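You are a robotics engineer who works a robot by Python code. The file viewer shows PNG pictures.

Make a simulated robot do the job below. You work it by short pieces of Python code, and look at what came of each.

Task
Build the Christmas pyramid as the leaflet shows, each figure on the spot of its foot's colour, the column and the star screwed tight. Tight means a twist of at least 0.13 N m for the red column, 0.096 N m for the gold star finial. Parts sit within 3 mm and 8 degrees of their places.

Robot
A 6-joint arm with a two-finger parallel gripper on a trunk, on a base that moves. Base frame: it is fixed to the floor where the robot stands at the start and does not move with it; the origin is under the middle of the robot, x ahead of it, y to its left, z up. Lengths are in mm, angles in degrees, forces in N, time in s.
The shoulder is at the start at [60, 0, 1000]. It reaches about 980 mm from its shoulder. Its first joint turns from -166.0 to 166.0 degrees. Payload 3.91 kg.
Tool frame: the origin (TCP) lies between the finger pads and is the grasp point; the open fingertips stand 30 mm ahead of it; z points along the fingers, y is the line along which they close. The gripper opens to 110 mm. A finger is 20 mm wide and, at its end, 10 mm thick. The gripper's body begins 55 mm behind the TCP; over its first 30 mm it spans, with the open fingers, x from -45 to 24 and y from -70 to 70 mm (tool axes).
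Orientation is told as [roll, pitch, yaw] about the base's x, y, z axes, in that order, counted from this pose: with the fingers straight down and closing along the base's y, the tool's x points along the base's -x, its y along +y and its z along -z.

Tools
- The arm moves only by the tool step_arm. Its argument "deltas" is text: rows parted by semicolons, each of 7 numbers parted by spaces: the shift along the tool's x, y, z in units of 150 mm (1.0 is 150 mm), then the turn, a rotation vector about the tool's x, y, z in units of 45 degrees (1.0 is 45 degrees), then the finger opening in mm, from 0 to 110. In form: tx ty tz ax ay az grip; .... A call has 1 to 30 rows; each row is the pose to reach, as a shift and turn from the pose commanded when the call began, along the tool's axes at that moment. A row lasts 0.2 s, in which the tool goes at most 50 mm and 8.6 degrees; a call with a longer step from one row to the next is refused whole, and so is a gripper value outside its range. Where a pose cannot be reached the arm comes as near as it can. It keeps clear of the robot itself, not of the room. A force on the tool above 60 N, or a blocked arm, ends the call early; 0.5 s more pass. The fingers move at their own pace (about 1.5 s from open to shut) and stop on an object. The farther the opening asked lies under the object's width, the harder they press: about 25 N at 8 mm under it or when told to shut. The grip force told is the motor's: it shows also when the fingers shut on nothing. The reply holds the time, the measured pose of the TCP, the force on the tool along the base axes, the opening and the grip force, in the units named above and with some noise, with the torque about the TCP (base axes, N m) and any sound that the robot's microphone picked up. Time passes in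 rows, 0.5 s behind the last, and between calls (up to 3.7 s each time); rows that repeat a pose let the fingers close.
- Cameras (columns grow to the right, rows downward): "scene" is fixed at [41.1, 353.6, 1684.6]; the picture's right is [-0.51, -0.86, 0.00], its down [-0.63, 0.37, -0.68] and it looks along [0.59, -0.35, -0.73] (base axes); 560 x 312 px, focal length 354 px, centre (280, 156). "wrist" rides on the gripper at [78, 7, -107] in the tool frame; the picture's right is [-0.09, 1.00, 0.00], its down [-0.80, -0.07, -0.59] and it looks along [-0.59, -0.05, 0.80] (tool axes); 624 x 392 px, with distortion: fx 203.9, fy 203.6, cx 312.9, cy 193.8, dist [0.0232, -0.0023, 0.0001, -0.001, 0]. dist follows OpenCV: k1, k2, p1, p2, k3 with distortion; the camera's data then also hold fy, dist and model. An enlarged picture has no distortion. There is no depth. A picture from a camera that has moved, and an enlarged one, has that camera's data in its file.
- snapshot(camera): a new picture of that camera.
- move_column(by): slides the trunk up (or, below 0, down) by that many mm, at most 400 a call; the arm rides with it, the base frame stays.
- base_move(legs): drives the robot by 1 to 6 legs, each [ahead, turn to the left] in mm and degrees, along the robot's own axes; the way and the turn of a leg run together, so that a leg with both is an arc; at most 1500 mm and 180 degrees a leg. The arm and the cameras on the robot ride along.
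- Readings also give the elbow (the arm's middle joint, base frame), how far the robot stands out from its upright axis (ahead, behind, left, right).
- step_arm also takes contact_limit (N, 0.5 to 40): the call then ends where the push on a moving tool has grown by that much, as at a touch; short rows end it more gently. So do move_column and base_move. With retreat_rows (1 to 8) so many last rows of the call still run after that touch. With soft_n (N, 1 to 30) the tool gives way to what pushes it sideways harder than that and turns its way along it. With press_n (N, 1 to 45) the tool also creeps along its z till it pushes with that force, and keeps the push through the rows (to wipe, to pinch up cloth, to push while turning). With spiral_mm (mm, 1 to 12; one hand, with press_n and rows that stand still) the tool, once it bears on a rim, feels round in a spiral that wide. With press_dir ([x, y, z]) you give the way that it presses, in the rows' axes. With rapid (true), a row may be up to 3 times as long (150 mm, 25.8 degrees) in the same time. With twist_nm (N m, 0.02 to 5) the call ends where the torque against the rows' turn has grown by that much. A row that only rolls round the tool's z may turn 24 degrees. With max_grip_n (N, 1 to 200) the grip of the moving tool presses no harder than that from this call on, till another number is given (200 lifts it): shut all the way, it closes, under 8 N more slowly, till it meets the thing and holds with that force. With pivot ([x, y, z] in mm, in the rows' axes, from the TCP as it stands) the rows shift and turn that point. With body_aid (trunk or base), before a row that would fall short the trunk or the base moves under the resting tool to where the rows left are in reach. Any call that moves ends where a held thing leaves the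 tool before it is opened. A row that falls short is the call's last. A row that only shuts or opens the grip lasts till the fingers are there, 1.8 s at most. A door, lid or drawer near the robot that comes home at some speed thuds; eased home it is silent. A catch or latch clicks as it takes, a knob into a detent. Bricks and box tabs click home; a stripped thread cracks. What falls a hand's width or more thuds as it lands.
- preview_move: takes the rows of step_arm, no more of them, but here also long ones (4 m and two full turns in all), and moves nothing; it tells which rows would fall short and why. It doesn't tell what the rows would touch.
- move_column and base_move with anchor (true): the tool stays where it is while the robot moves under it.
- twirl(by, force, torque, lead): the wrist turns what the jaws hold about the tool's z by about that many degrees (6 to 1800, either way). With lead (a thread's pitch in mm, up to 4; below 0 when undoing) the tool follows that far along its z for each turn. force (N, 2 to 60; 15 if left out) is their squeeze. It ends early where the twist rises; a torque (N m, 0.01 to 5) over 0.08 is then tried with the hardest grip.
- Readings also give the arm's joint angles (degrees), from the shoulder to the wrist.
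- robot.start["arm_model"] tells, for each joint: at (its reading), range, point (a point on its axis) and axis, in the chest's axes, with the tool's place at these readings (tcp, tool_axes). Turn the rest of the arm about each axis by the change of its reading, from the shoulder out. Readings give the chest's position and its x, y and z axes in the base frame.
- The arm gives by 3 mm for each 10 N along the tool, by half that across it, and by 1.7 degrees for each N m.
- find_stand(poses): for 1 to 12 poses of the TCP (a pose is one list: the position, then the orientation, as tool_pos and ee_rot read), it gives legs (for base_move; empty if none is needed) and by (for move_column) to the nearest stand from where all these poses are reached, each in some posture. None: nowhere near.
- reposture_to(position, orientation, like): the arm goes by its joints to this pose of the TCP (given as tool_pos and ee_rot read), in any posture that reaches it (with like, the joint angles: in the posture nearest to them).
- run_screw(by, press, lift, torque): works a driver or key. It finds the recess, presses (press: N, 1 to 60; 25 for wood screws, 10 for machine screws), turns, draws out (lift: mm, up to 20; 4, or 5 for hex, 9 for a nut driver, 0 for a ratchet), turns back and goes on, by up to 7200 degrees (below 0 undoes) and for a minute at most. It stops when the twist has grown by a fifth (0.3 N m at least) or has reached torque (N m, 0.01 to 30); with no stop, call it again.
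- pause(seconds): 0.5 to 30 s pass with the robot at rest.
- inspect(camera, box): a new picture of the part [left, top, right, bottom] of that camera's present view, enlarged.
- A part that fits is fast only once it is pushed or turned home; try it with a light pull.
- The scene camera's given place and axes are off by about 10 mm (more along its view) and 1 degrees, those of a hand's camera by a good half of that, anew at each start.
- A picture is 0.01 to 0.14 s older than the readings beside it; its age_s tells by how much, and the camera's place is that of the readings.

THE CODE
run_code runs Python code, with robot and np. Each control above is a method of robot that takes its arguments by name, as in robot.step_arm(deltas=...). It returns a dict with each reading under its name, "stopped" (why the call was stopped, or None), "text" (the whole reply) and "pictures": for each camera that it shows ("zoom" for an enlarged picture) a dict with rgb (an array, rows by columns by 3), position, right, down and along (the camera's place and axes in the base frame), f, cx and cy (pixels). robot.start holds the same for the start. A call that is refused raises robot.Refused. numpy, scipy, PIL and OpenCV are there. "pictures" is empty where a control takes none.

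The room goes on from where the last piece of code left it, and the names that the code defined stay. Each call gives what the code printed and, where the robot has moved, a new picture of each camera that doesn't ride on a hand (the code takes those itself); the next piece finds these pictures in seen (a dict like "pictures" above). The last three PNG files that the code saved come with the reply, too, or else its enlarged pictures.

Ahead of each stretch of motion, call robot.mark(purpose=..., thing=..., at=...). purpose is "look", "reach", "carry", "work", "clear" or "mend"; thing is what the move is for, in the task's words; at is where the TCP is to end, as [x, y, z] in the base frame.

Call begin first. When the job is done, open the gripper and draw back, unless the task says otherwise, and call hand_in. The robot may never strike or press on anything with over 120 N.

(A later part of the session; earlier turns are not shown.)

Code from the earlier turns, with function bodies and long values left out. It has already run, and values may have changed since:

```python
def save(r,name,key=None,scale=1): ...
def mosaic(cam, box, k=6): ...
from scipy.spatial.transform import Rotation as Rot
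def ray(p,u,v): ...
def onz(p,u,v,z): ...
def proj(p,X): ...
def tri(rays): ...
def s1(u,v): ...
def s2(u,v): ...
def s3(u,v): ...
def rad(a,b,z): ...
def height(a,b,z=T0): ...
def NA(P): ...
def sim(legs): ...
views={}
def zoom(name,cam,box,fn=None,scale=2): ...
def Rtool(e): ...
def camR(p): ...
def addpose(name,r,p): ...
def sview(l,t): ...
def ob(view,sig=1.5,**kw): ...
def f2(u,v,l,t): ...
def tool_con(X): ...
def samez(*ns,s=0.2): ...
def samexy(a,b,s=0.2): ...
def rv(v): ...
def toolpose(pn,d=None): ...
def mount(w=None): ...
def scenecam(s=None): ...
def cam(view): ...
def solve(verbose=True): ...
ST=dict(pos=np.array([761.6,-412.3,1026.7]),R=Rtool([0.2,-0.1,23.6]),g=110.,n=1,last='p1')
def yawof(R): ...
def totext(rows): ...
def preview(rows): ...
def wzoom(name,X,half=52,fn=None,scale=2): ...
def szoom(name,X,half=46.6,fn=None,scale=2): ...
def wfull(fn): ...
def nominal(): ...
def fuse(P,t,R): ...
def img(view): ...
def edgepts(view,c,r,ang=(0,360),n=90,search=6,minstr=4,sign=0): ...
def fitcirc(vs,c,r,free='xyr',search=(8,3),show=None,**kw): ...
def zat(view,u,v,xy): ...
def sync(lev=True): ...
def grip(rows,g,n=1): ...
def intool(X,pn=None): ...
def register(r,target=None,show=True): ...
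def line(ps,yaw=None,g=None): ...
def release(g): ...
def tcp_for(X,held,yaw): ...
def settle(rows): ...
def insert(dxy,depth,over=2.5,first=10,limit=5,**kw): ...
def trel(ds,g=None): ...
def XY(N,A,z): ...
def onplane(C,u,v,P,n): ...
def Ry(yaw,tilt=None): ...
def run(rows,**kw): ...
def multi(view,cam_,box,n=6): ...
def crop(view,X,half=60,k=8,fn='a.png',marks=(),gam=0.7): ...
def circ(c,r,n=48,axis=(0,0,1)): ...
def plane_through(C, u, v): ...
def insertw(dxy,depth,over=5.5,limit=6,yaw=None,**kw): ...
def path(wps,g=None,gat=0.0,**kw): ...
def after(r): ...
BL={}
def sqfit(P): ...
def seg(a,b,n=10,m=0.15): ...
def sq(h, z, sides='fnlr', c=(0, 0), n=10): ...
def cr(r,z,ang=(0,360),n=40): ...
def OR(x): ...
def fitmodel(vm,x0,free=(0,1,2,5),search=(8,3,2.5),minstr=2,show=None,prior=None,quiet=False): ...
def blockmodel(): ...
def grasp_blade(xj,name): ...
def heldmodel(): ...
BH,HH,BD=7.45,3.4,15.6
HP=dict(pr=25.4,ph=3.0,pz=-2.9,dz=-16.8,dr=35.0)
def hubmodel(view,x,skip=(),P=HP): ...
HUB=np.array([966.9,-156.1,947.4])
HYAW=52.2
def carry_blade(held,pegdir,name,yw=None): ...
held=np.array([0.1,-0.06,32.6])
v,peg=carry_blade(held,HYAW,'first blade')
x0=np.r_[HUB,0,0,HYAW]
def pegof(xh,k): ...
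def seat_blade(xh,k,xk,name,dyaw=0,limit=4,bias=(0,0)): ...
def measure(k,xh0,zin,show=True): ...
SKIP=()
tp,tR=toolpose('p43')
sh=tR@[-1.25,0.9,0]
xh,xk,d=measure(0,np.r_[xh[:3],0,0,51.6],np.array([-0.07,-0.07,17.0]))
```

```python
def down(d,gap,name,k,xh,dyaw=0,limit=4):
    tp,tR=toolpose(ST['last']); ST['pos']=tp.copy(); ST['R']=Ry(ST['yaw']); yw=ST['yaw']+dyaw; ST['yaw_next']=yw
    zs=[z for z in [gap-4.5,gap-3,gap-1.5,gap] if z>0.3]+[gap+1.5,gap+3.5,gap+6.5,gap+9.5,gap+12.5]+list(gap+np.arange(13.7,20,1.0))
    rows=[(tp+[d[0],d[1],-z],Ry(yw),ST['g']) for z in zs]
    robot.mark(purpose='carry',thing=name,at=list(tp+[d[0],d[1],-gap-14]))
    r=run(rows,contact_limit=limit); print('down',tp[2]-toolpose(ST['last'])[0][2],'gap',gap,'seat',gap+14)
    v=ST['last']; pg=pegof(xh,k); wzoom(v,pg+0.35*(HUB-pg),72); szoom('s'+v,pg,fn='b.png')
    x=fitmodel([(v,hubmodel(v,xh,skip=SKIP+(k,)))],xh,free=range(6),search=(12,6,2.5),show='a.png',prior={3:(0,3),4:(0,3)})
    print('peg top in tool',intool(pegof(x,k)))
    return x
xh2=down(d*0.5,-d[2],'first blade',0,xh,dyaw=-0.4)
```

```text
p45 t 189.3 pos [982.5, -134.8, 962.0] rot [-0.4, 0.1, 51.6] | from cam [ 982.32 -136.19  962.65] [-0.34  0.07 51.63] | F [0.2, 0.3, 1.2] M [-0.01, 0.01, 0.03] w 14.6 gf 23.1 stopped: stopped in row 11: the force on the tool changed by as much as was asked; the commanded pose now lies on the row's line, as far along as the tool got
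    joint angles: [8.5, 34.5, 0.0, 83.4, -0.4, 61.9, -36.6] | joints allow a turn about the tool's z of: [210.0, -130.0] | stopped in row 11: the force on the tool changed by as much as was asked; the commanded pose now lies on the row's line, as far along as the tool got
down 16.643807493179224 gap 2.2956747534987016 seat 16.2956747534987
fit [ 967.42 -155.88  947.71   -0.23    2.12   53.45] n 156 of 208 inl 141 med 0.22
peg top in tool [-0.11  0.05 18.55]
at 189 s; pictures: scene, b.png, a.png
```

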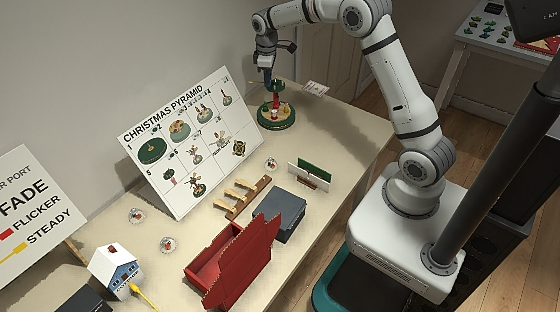

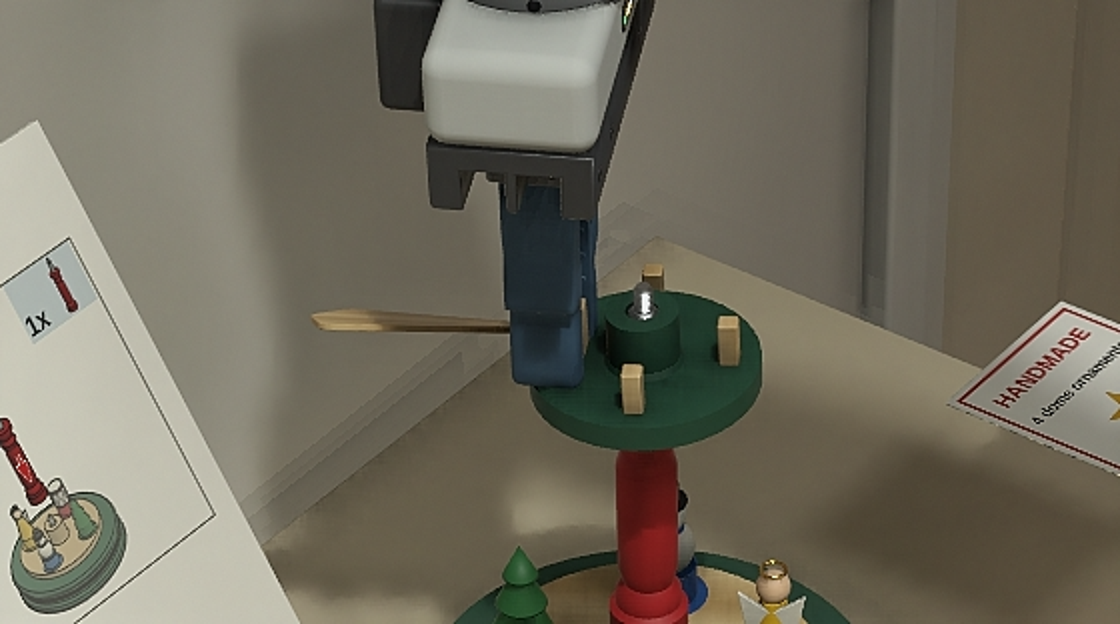

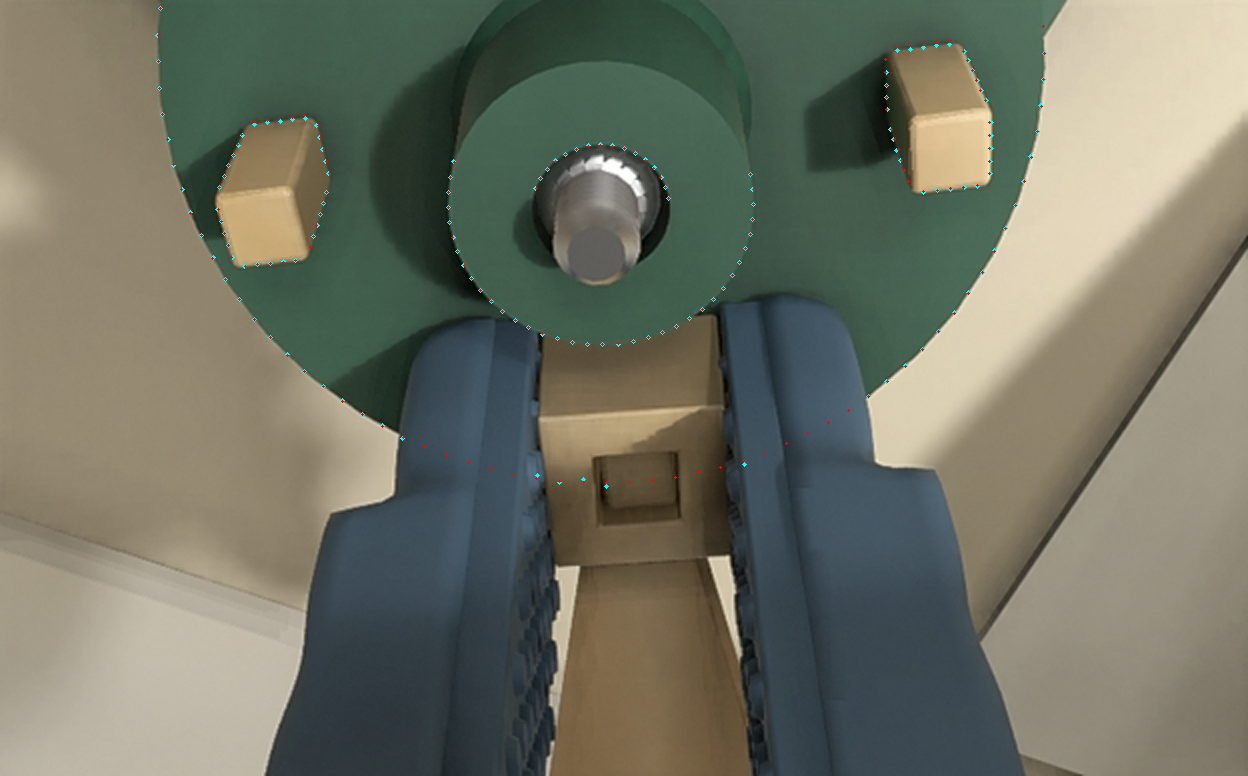

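```python
def leave_and_reach(B,name_done,name,yw=24.2):
    p0=ST['pos'].copy(); ST['R']=Ry(ST['yaw'])
    robot.mark(purpose='clear',thing=name_done,at=[p0[0],p0[1],1005])
    rel=release(24); ST['g']=24
    r=run(rel+path([[p0[0],p0[1],1005]]))
    v=ST['last']; wzoom(v,HUB+[0,0,-8],80); szoom('s'+v,HUB+[0,0,-20],fn='c.png')
    x0=np.r_[HUB,0,0,HY[0]]
    xh=fitmodel([(v,hubmodel(v,x0,skip=SKIP))],x0,free=range(6),search=(14,6,2.5),show='a.png',prior={3:(0,3),4:(0,3)}); HY[0]=xh[5]
    if B is None: return xh
    ST['R']=Rot.from_matrix([toolpose(v)[1],ST['R']]).mean().as_matrix()
    rows=settle(path([XY(715,-420,1005),[B[0],B[1],935],[B[0],B[1],866]],yaw=yw,g=28,gat=0.3,rad=60,yspan=(0,0.85),wmax=8.0))
    print(len(rows),[np.r_[np.round(NA(r_[0])),round(yawof(r_[1])[2])] for r_ in rows])
    robot.mark(purpose='reach',thing=name,at=[B[0],B[1],820.5])
    r=run(rows); v=ST['last']; wzoom(v,[B[0]+5,B[1]+2,800],52)
    xj=fitmodel([(v,sq(BH,0,'nlr')+sq(3.5,0,'nlrf',n=7))],[B[0],B[1],804.4,0,0,24.2],free=(0,1,5),search=(16,5,2.5),show='b.png')
    return xj
SKIP=(0,); HY=[53.4]
xj=leave_and_reach(BL[3]+[0.3,0.3,0],'first blade','second blade')
```

```text
p46 t 190.8 pos [983.0, -135.3, 1007.1] rot [-0.4, 0.1, 51.6] | from cam [ 983.1  -134.35 1006.76] [-0.35 -0.01 51.66] | F [-0.2, -0.5, -0.3] M [-0.03, -0.03, 0.03] w 24.6 gf 0.1 stopped: None
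    joint angles: [8.5, 32.4, 0.0, 80.0, -0.4, 67.5, -36.6] | joints allow a turn about the tool's z of: [210.0, -130.0]
    target [ 982.38 -135.86 1005.  ] [ 0.   0.  51.8] err(read) [0.67 0.96 1.89] err(cam) [0.72 1.51 1.76]
fit [ 967.01 -156.24  947.88    0.02    0.21   53.93] n 196 of 208 inl 193 med 0.17
15 [array([ 838., -518., 1005.,   51.]), array([ 822., -505., 1005.,   50.]), array([ 795., -484., 1005.,   47.]), array([ 763., -458., 1005.,   44.]), array([ 734., -430., 1003.,   41.]), array([ 712., -395.,  996.,   38.]), array([ 699., -358.,  985.,   36.]), array([ 690., -320.,  973.,   33.]), array([ 680., -282.,  961.,   30.]), array([ 670., -244.,  949.,   27.]), array([ 662., -212.,  925.,   24.]), array([ 659., -200.,  893.,   24.]), array([ 659., -199.,  873.,   24.]), array([ 659., -199.,  866.,   24.]), array([ 659., -199.,  866.,   24.])]
p47 t 194.1 pos [682.0, 86.2, 867.2] rot [0.0, -0.2, 24.3] | from cam [683.17  85.95 865.72] [-0.06 -0.31 24.45] | F [0.4, 0.0, 0.2] M [0.0, 0.0, 0.0] w 28.5 gf 0.0 stopped: None
    joint angles: [-29.5, 26.5, 0.0, 115.6, -0.3, 37.7, 28.9] | joints allow a turn about the tool's z of: [140.0, -200.0]
    target [683.11  85.09 866.  ] [ 0.   0.  24.2] err(read) [-0.56  0.93  0.42] err(cam) [ 0.06  0.85 -0.28]
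fit [684.02  85.01 804.4    0.     0.    24.46] n 58 of 58 inl 44 med 0.28
at 194 s; pictures: scene, c.png, a.png, b.png
```

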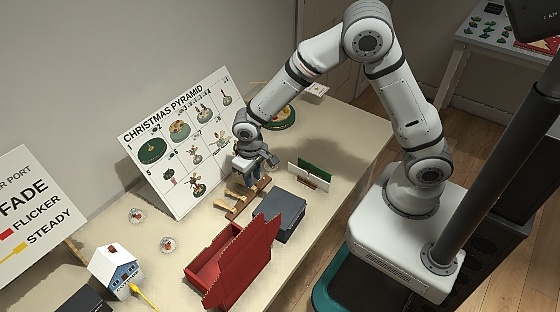

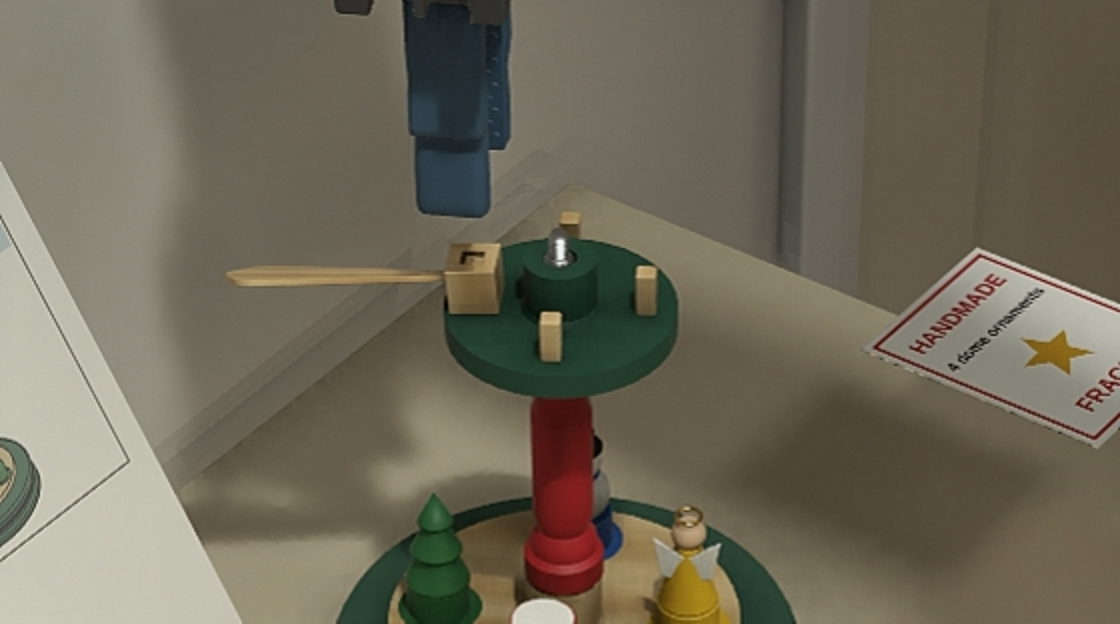

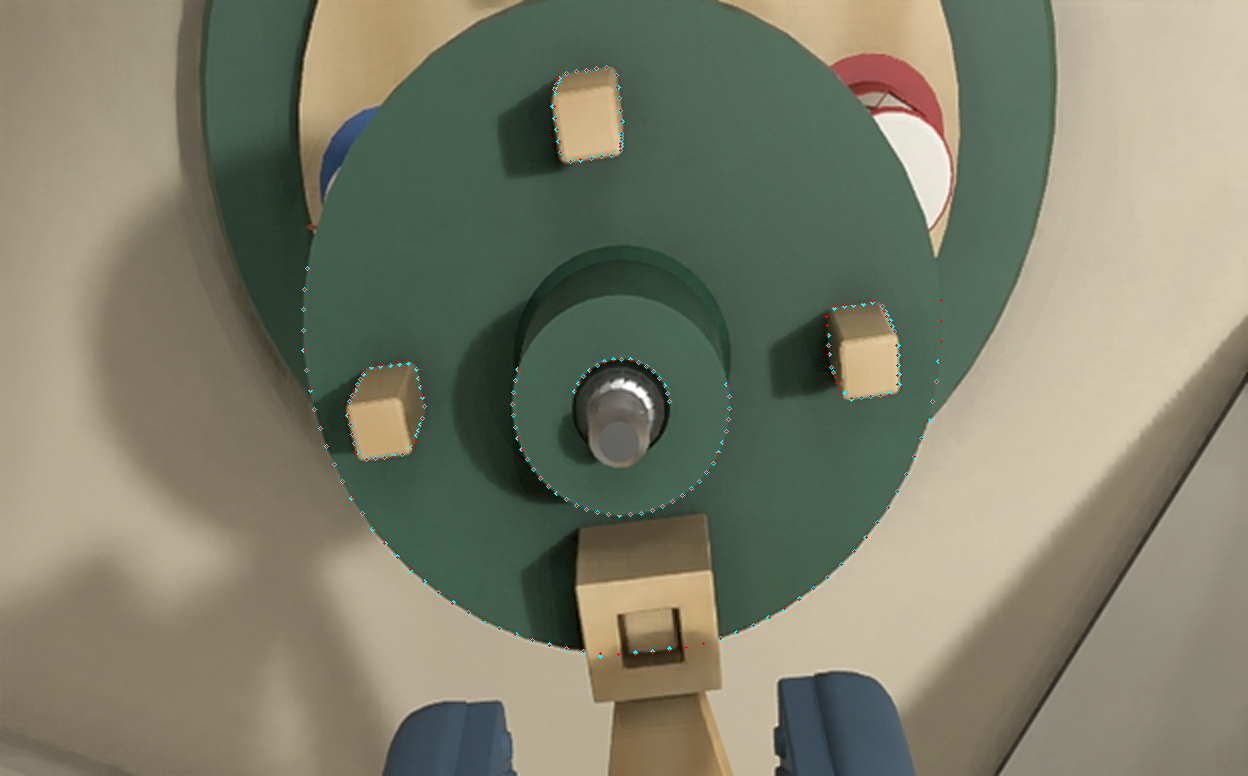

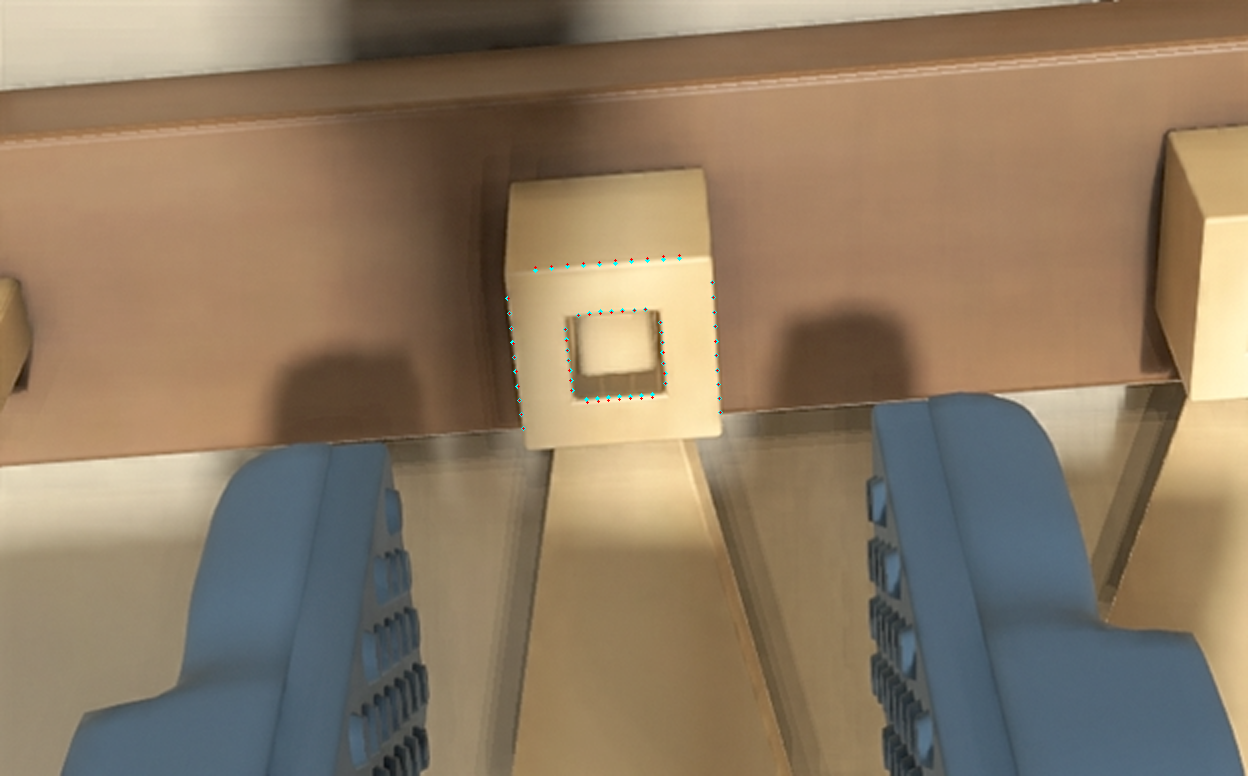

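```python
def heldmodel(): return sq(7.3,0,'n',n=14)+sq(HH,0,'nrf',n=9)+sq(HH+0.05,0,'l',n=5)+sq(BH,-BD,'n',n=14)+sq(7.15,0,'f',n=12)
def fitheld(view,zin,show=None,search=(6,2.5)):
    tp,tR=toolpose(views[view]['pose'])
    x=fitmodel([(view,heldmodel())],np.r_[tp+tR@zin,0,0,yawof(tR)[2]],free=(0,1,4,5),search=search,show=show)
    bot=x[:3]+OR(x)@[0,0,-BD]; print('  top in tool',intool(x,views[view]['pose']),'bottom',intool(bot,views[view]['pose']),'pitch',x[4]-yawof(tR)[1],'dyaw',(x[5]-yawof(tR)[2]+180)%360-180)
    return x,bot
fitheld('p42b',np.array([-0.07,-0.07,17.0])); fitheld('p41',np.array([-0.07,-0.07,17.0]))
def grasp_blade(xj,name):
    sync(); yw=xj[5]; z0=toolpose(ST['last'])[0][2]
    rows=path([[xj[0],xj[1],821.0]],yaw=yw,g=25,gat=0.0,acc=7); rows=grip(rows+[rows[-1]],6)
    robot.mark(purpose='reach',thing=name,at=[xj[0],xj[1],821])
    r=run(rows); v=ST['last']; wzoom(v,[xj[0],xj[1],800],52)
    tp,tR=toolpose(v); zt=0.5*(tp[2]+821.0)-804.2
    x,bot=fitheld(v,np.array([intool(xj)[0],-0.06,tp[2]-804.2]),show='a.png',search=(12,4,2.5))
    ST['pos']=(ST['pos']+tp)/2
    return intool(x),intool(bot)
zin,held=grasp_blade(xj,'second blade')
```

```text
fit [ 981.15 -134.25  968.53    0.     -0.31   52.  ] n 69 of 72 inl 68 med 0.16
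  top in tool [-0.   -0.14 17.  ] bottom [-0.08 -0.02 32.6 ] pitch -0.30859899828466036 dyaw -0.15662468163122867
fit [704.56  38.5  804.13   0.    -0.42  24.08] n 72 of 72 inl 59 med 0.22
  top in tool [ 0.04 -0.17 17.  ] bottom [-0.07 -0.18 32.6 ] pitch -0.38336613258293456 dyaw -0.40761932577291304
p48 t 195.9 pos [683.7, 84.4, 822.2] rot [0.1, -0.1, 24.4] | from cam [683.84  84.75 820.46] [ 0.04 -0.12 24.52] | F [-0.6, 1.9, 3.5] M [0.04, 0.02, 0.0] w 14.7 gf 19.7 stopped: None
    mean force: [-0.62, 0.39, 3.04] | joint angles: [-29.2, 31.6, 0.0, 116.5, 0.2, 31.9, 28.1] | joints allow a turn about the tool's z of: [140.0, -200.0]
    target [684.02  85.01 821.  ] [ 0.    0.   24.46] err(read) [-0.26 -0.45  0.32] err(cam) [-0.18 -0.26 -0.54]
fit [683.57  84.5  804.2    0.    -1.02  24.25] n 66 of 72 inl 58 med 0.35
  top in tool [ 0.23  0.01 17.12] bottom [-0.02 -0.01 32.72] pitch -0.9154402422695255 dyaw -0.20690052305516815
at 196 s; pictures: scene, a.png
```

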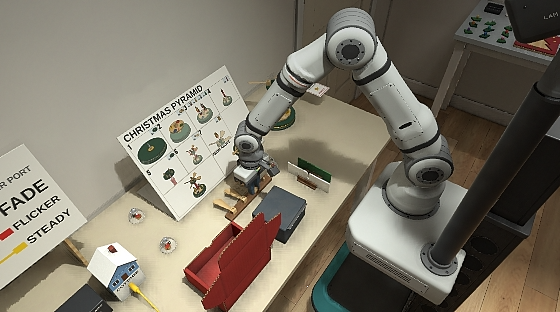

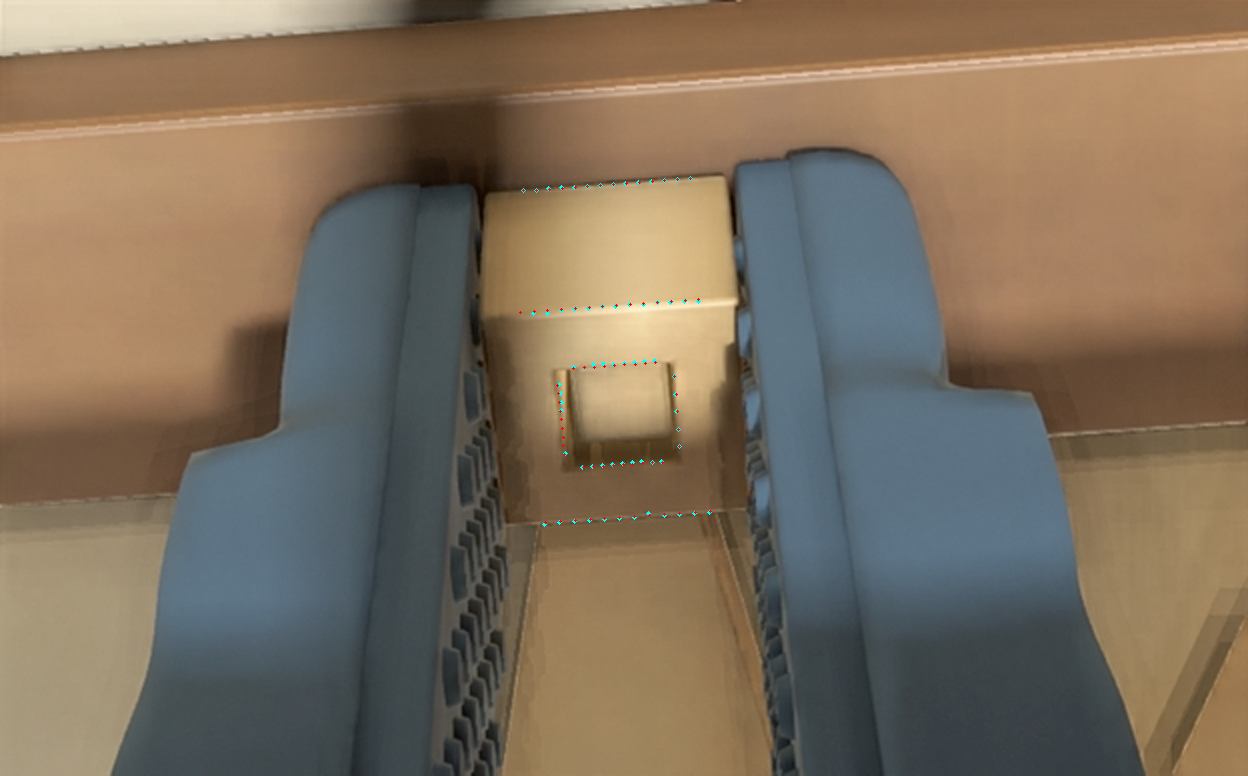

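```python
def measure(k,xh0,zin,show=True):
    v=ST['last']; pg=pegof(xh0,k); wzoom(v,pg+0.35*(HUB-pg),72); wzoom(v+'b',pg+[0,0,14],52); szoom('s'+v,pg,fn='b.png')
    x=fitmodel([(v,hubmodel(v,xh0,skip=SKIP+(k,))+pegfoot(k))],xh0,free=range(6),search=(14,6,2.5),show='a.png' if show else None,prior={3:(0,1.5),4:(0,1.5)})
    tp,tR=toolpose(v); xk,bot=fitheld(v+'b',zin,show='c.png')
    d=pegof(x,k)-bot; dy=(x[5]+90*k-xk[5]+180)%360-180; print('offset in tool',tR.T@d,'dyaw',dy)
    return x,d,dy
def pegfoot(k):
    Rz=Rot.from_euler('z',90*k,degrees=True).as_matrix(); h=HP['ph']; pr=HP['pr']
    L=sq(h,HP['dz'],'n',c=(pr,0),n=8)+sum([seg([pr-h+.1,s_*(h-.05),HP['dz']],[pr-h+.1,s_*(h-.05),HP['dz']+6],n=6) for s_ in (1,-1)],[])
    return [(Rz@p,Rz@t) for p,t in L]
def carry_blade(held,k,yw,name):
    xh0=np.r_[HUB,0,0,HY[0]]; peg=pegof(xh0,k)
    hov=tcp_for(peg+[0,0,4.5],held,yw); g0=ST['pos'].copy()
    mid=XY(700,-420,1022)
    rows=settle(path([g0+[0,0,105],mid,hov+[0,0,46],hov],yaw=yw,rad=45,acc=10,yspan=(0.09,0.9),wmax=8.3))
    print(len(rows),[np.r_[np.round(NA(r_[0])),round(yawof(r_[1])[2])] for r_ in rows])
    robot.mark(purpose='carry',thing=name,at=list(hov-[0,0,18.5]))
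    r=run(rows); return xh0
HUB=np.array([966.9,-156.1,947.6])
rows=path([ST['pos']+[0,0,105],XY(700,-420,1022),[951,-177,1028],[951,-177,982]],yaw=HY[0]-180,rad=45,acc=10,yspan=(0.09,0.9),wmax=8.3); print(len(rows)); preview(rows)
xh0=carry_blade(held,2,HY[0]-180,'second blade')
xh,d,dy=measure(2,xh0,zin)
```

```text
27
every row is in reach
28 [array([ 660., -199.,  824.,   24.]), array([ 660., -199.,  832.,   24.]), array([ 660., -199.,  846.,   24.]), array([ 660., -199.,  865.,   24.]), array([ 660., -200.,  888.,   18.]), array([ 661., -205.,  911.,    9.]), array([ 663., -218.,  929.,    1.]), array([ 666., -237.,  942.,   -7.]), array([ 670., -258.,  951.,  -15.]), array([ 674., -279.,  961.,  -23.]), array([ 678., -300.,  970.,  -31.]), array([ 682., -321.,  979.,  -40.]), array([ 686., -341.,  988.,  -48.]), array([ 689., -362.,  997.,  -56.]), array([ 693., -383., 1006.,  -64.]), array([ 699., -404., 1014.,  -72.]), array([ 708., -425., 1019.,  -80.]), array([ 720., -445., 1023.,  -88.]), array([ 733., -463., 1024.,  -97.]), array([ 748., -481., 1025., -105.]), array([ 762., -500., 1026., -113.]), array([ 776., -518., 1026., -121.]), array([ 790., -535., 1021., -126.]), array([ 797., -545., 1006., -126.]), array([ 799., -547.,  993., -126.]), array([ 799., -547.,  985., -126.]), array([ 799., -547.,  982., -126.]), array([ 799., -547.,  982., -126.])]
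p49 t 201.8 pos [952.2, -177.1, 979.5] rot [0.1, -0.2, -126.1] | from cam [ 951.09 -178.38  979.16] [   0.09   -0.2  -126.01] | F [0.9, 0.8, 0.8] M [-0.01, 0.02, 0.0] w 14.6 gf 19.3 stopped: None
    joint angles: [12.0, 28.3, 0.0, 91.1, -0.1, 60.6, 137.7] | joints allow a turn about the tool's z of: [30.0, -310.0]
    target [ 951.91 -176.71  981.82] [   0.      0.   -126.07] err(read) [-0.28 -1.02 -2.49] err(cam) [-0.82 -1.67 -2.65]
fit [ 965.08 -158.2   947.02   -0.05   -0.05   53.99] n 168 of 196 inl 152 med 0.33
fit [ 951.63 -177.59  962.21    0.     -0.49 -125.89] n 68 of 72 inl 63 med 0.21
  top in tool [ 0.17 -0.1  17.12] bottom [ 0.09 -0.12 32.72] pitch -0.28899132482461715 dyaw 0.16556133279516416
offset in tool [-1.77 -0.53  2.62] dyaw -0.11595882597941909
at 202 s; pictures: scene, b.png, a.png, c.png
```

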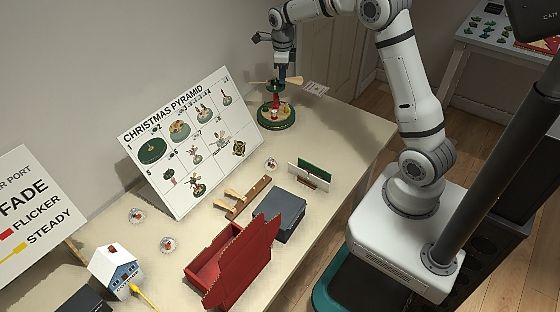

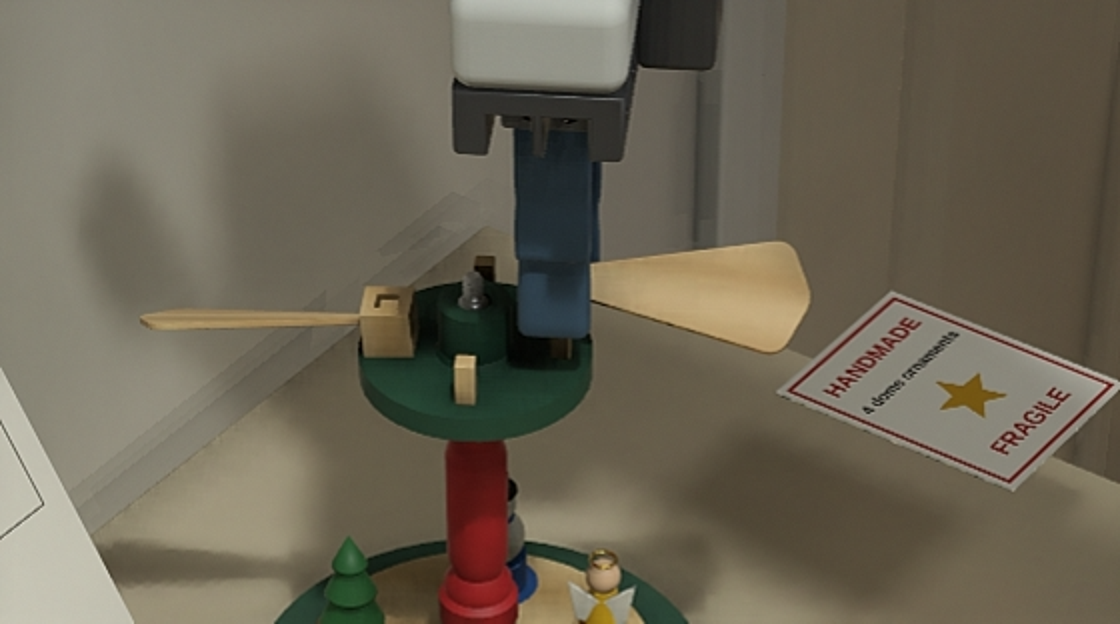

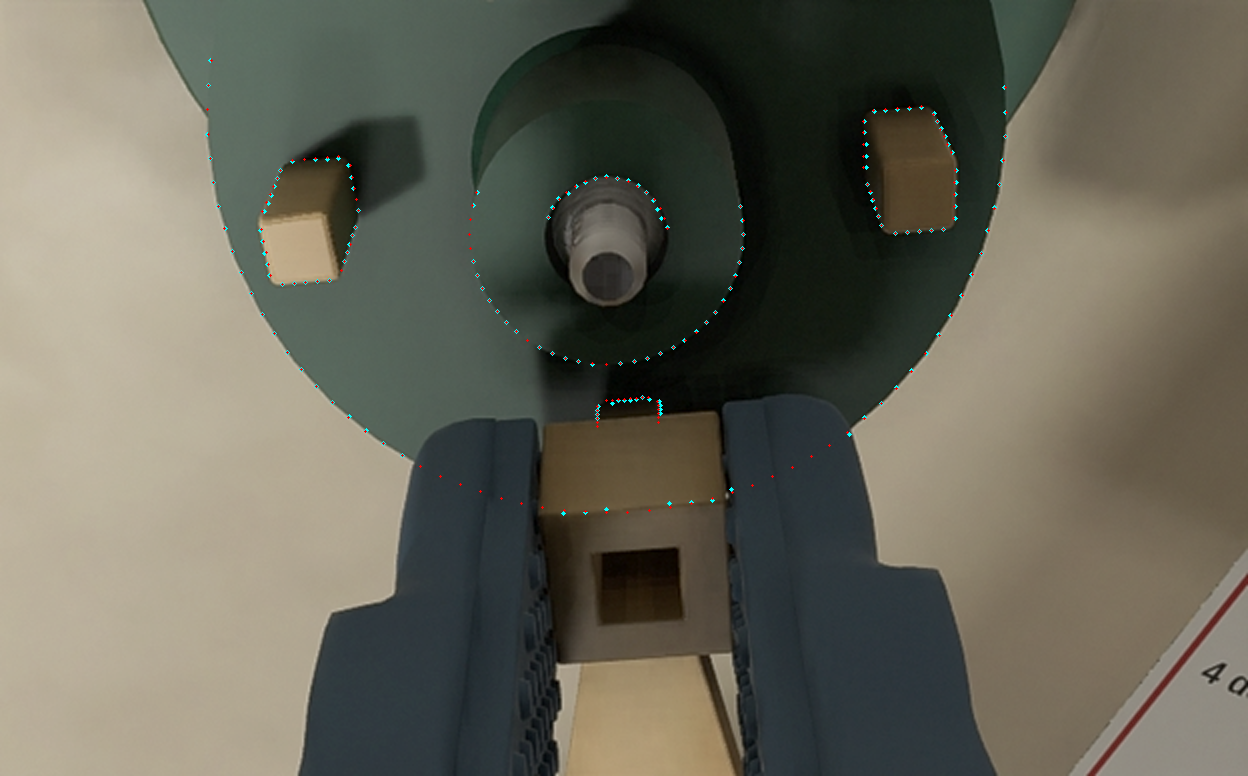

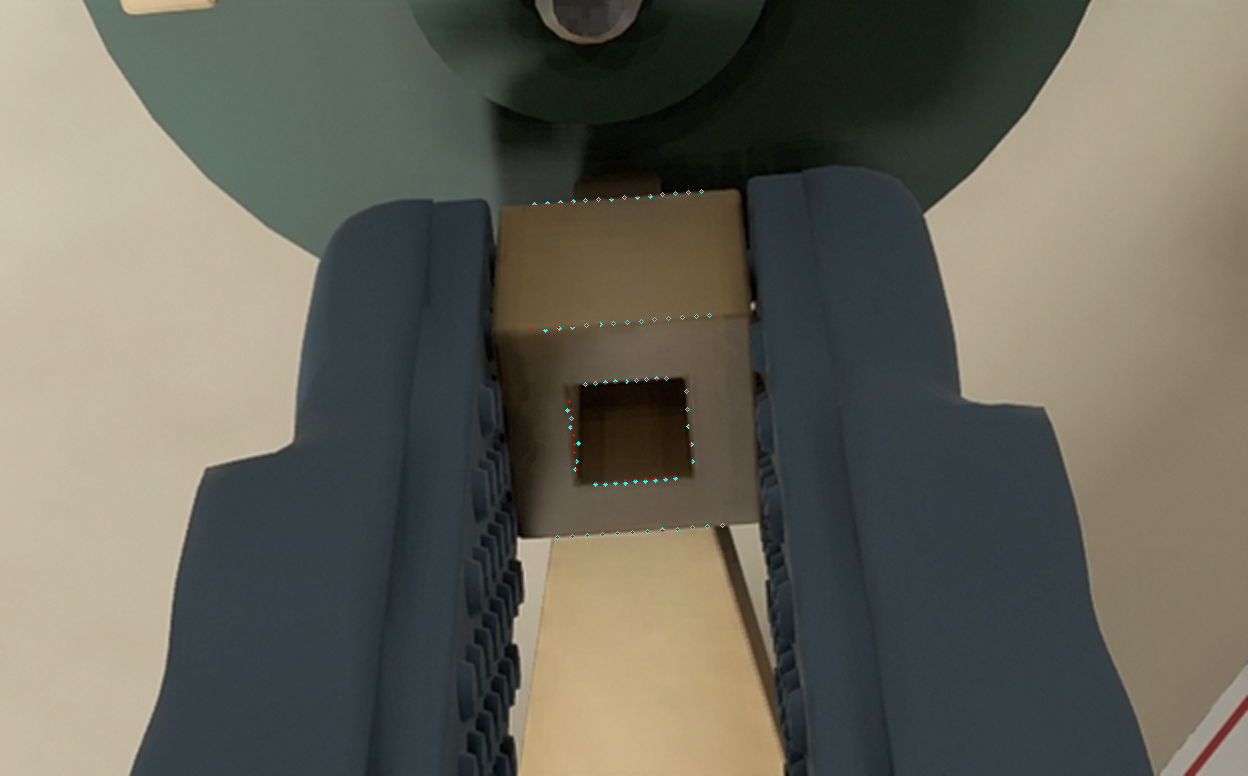

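```python
def nudge(d,dz,name,dyaw=0):
    tp,tR=toolpose(ST['last']); ST['pos']=tp.copy(); ST['R']=Ry(ST['yaw']); yw=ST['yaw']+dyaw; ST['yaw_next']=yw
    t=tp+[d[0],d[1],-dz]
    robot.mark(purpose='carry',thing=name,at=list(t))
    return run([(t,Ry(yw),ST['g'])]*2)
r=nudge(d*0.8,0.3,'second blade')
xh,d,dy=measure(2,xh,zin)
if np.linalg.norm(d[:2])<0.8:
    xh2=down(d*0.5,-d[2],'second blade',2,xh)
```

```text
p50 t 202.3 pos [950.6, -178.4, 982.3] rot [0.1, -0.2, -126.1] | from cam [ 949.3  -179.08  981.65] [   0.03   -0.19 -126.03] | F [0.3, -0.2, 0.3] M [-0.01, -0.02, -0.03] w 14.6 gf 19.5 stopped: None
    joint angles: [12.1, 28.2, 0.0, 91.2, -0.1, 60.7, 137.6] | joints allow a turn about the tool's z of: [30.0, -310.0]
    target [ 950.45 -178.62  979.03] [   0.      0.   -126.07] err(read) [-0.5  -0.12  2.95] err(cam) [-1.15 -0.46  2.62]
fit [ 963.78 -158.1   948.6    -0.05    0.07   54.02] n 165 of 196 inl 146 med 0.32
fit [ 949.89 -178.62  964.86    0.     -0.41 -125.99] n 68 of 72 inl 59 med 0.23
  top in tool [ 0.13 -0.15 17.12] bottom [ 0.07 -0.17 32.72] pitch -0.21170843631428882 dyaw 0.07357422731200813
offset in tool [-0.62 -0.81  3.63] dyaw 0.008834968984501756
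at 202 s; pictures: scene, b.png, a.png, c.png
```

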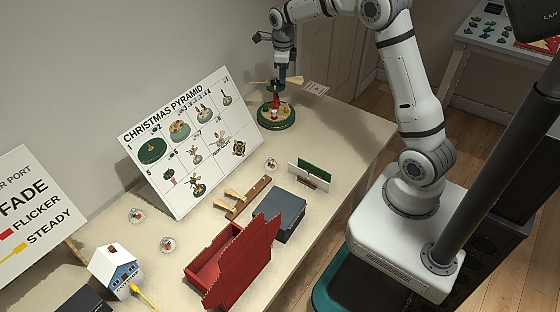

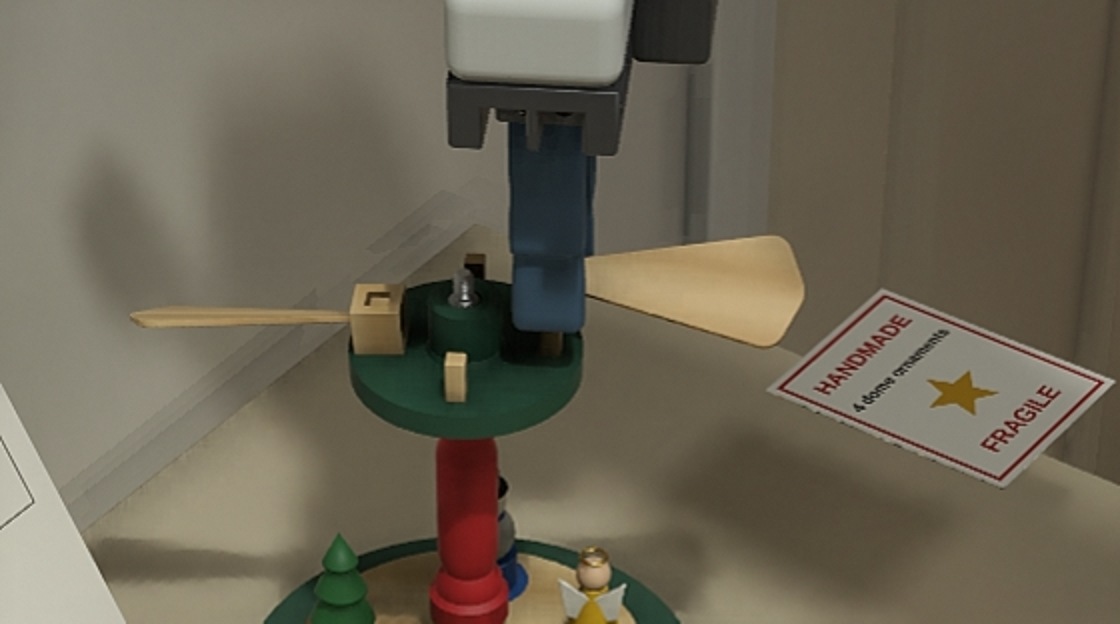

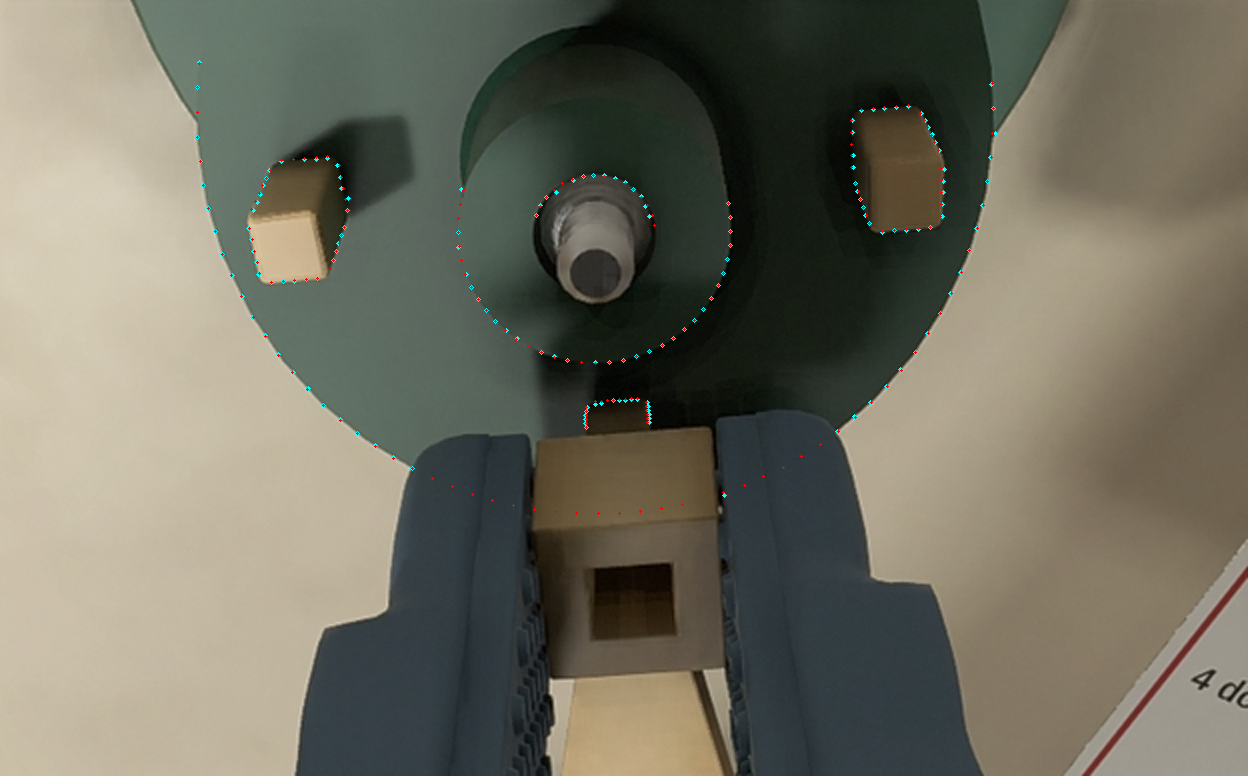

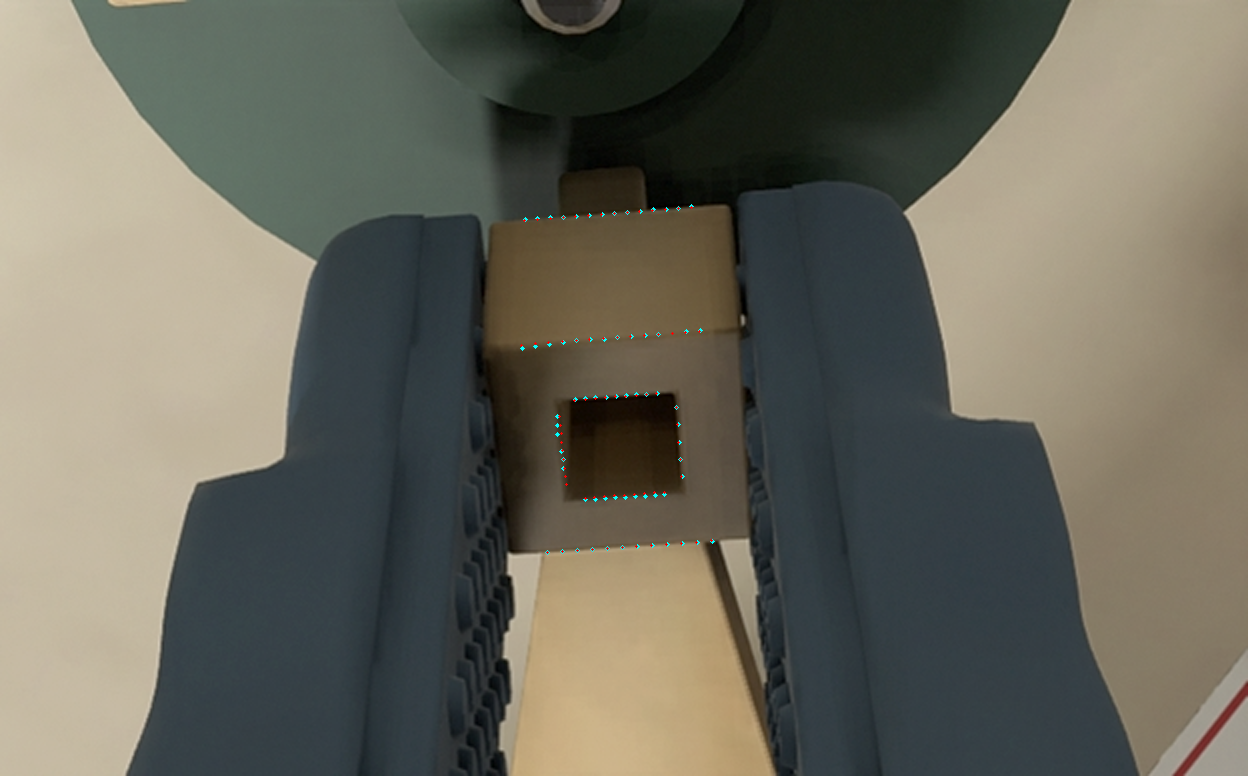

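```python
xh2=down(d*0.75,-d[2],'second blade',2,xh)
```

```text
p51 t 205.5 pos [950.4, -178.9, 962.4] rot [0.1, -0.2, -126.1] | from cam [ 947.84 -179.96  962.73] [   0.13   -0.18 -126.04] | F [-0.1, 0.1, 1.1] M [0.0, 0.02, 0.02] w 14.6 gf 19.0 stopped: stopped in row 13: the force on the tool changed by as much as was asked; the commanded pose now lies on the row's line, as far along as the tool got
    joint angles: [12.1, 29.0, 0.0, 92.8, -0.1, 58.2, 137.5] | joints allow a turn about the tool's z of: [30.0, -310.0] | stopped in row 13: the force on the tool changed by as much as was asked; the commanded pose now lies on the row's line, as far along as the tool got
down 19.40507990697995 gap 3.633503368697802 seat 17.633503368697802
fit [ 964.56 -158.45  947.25   -0.09   -0.04   53.76] n 152 of 176 inl 143 med 0.24
peg top in tool [ 0.62  0.05 18.34]
at 205 s; pictures: scene, b.png, a.png
```

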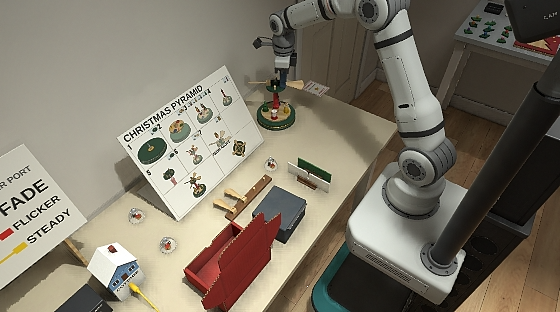

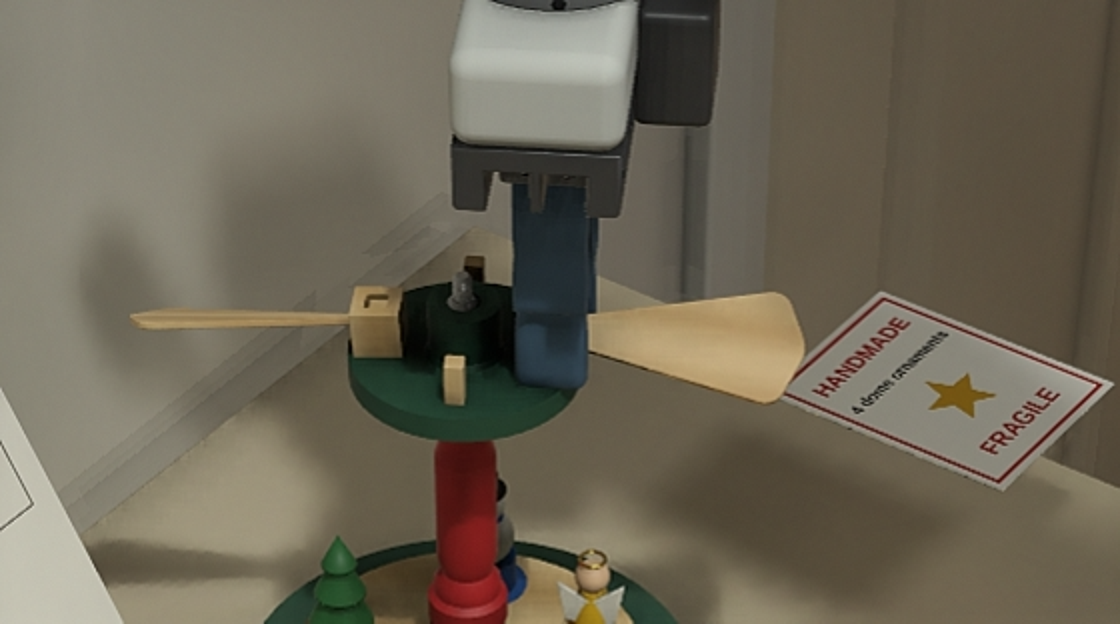

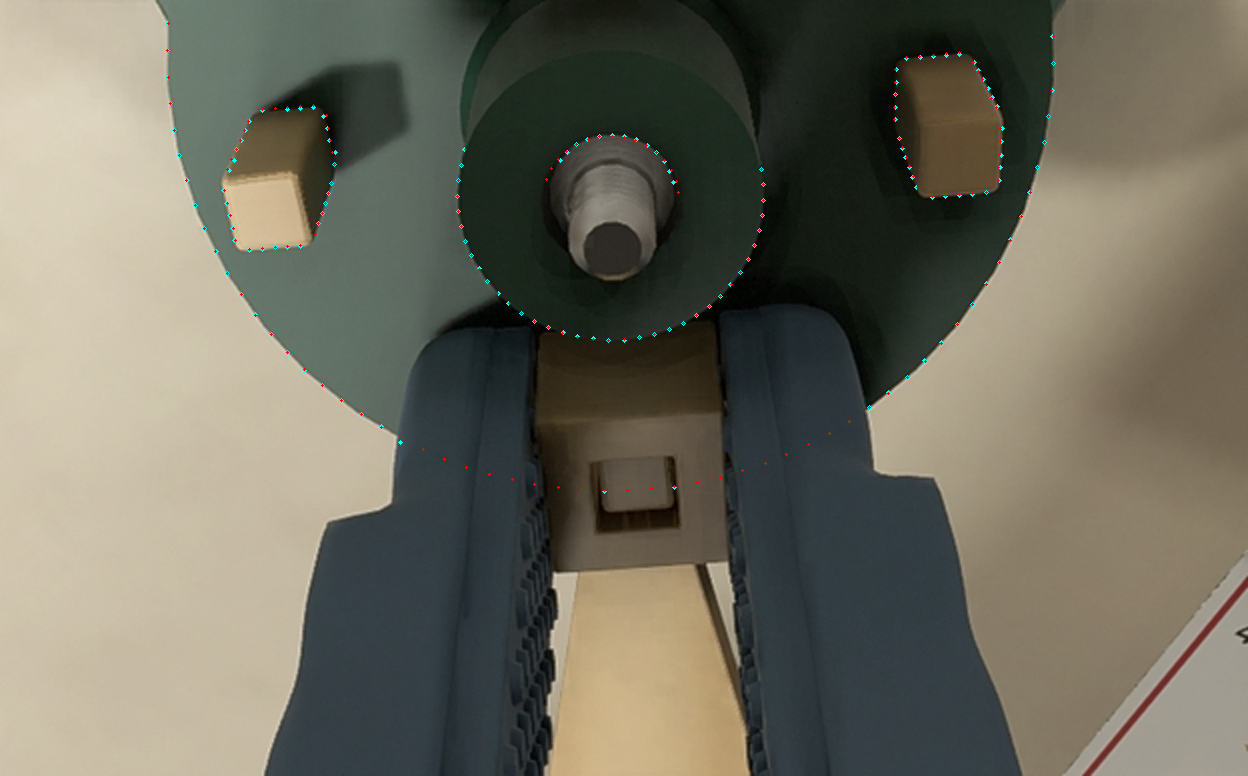

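```python
SKIP=(0,2); HY[0]=53.8
xj=leave_and_reach(BL[2]+[0.8,0.3,0],'second blade','third blade')
```

```text
p52 t 207.0 pos [950.0, -179.6, 1003.6] rot [0.1, -0.2, -126.1] | from cam [ 948.24 -179.08 1002.99] [   0.1    -0.22 -126.05] | F [-0.5, -0.1, 0.0] M [-0.05, 0.02, -0.02] w 23.6 gf 0.0 stopped: None
    joint angles: [12.1, 26.7, 0.0, 89.7, -0.1, 63.6, 137.5] | joints allow a turn about the tool's z of: [30.0, -310.0]
    target [ 948.46 -179.69 1005.  ] [   0.      0.   -126.07] err(read) [ 0.65  0.37 -1.71] err(cam) [-0.22  0.61 -2.01]
fit [ 964.62 -157.6   946.77   -0.09   -0.18   53.51] n 151 of 176 inl 147 med 0.22
27 [array([ 793., -545., 1005., -125.]), array([ 787., -536., 1005., -121.]), array([ 778., -521., 1005., -115.]), array([ 767., -503., 1005., -107.]), array([ 755., -485., 1005.,  -99.]), array([ 744., -467., 1005.,  -91.]), array([ 734., -449., 1004.,  -84.]), array([ 725., -430., 1003.,  -76.]), array([ 717., -410., 1000.,  -68.]), array([ 710., -390.,  997.,  -61.]), array([ 705., -370.,  992.,  -53.]), array([ 701., -350.,  987.,  -45.]), array([ 697., -330.,  982.,  -38.]), array([ 693., -310.,  977.,  -30.]), array([ 688., -290.,  971.,  -22.]), array([ 684., -270.,  966.,  -15.]), array([ 680., -250.,  961.,   -7.]), array([ 676., -230.,  956.,    1.]), array([ 672., -209.,  951.,    8.]), array([ 668., -190.,  944.,   16.]), array([ 664., -172.,  933.,   24.]), array([ 662., -158.,  917.,   24.]), array([ 660., -151.,  898.,   24.]), array([ 660., -149.,  880.,   24.]), array([ 660., -149.,  870.,   24.]), array([ 660., -149.,  866.,   24.]), array([ 660., -149.,  866.,   24.])]
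p53 t 212.5 pos [665.4, 133.0, 867.4] rot [0.4, 0.1, 24.1] | from cam [666.19 133.56 865.49] [ 0.34  0.05 24.14] | F [-0.2, 0.0, 0.3] M [0.0, -0.01, 0.02] w 28.8 gf 0.0 stopped: None
    joint angles: [-34.1, 29.6, 0.0, 109.9, 0.5, 40.5, 33.1] | joints allow a turn about the tool's z of: [140.0, -200.0]
    target [663.53 130.76 866.  ] [ 0.   0.  24.2] err(read) [2.24 2.52 0.43] err(cam) [ 2.66  2.79 -0.51]
fit [663.06 130.21 804.4    0.     0.    23.98] n 49 of 58 inl 41 med 0.21
at 213 s; pictures: scene, c.png, a.png, b.png
```

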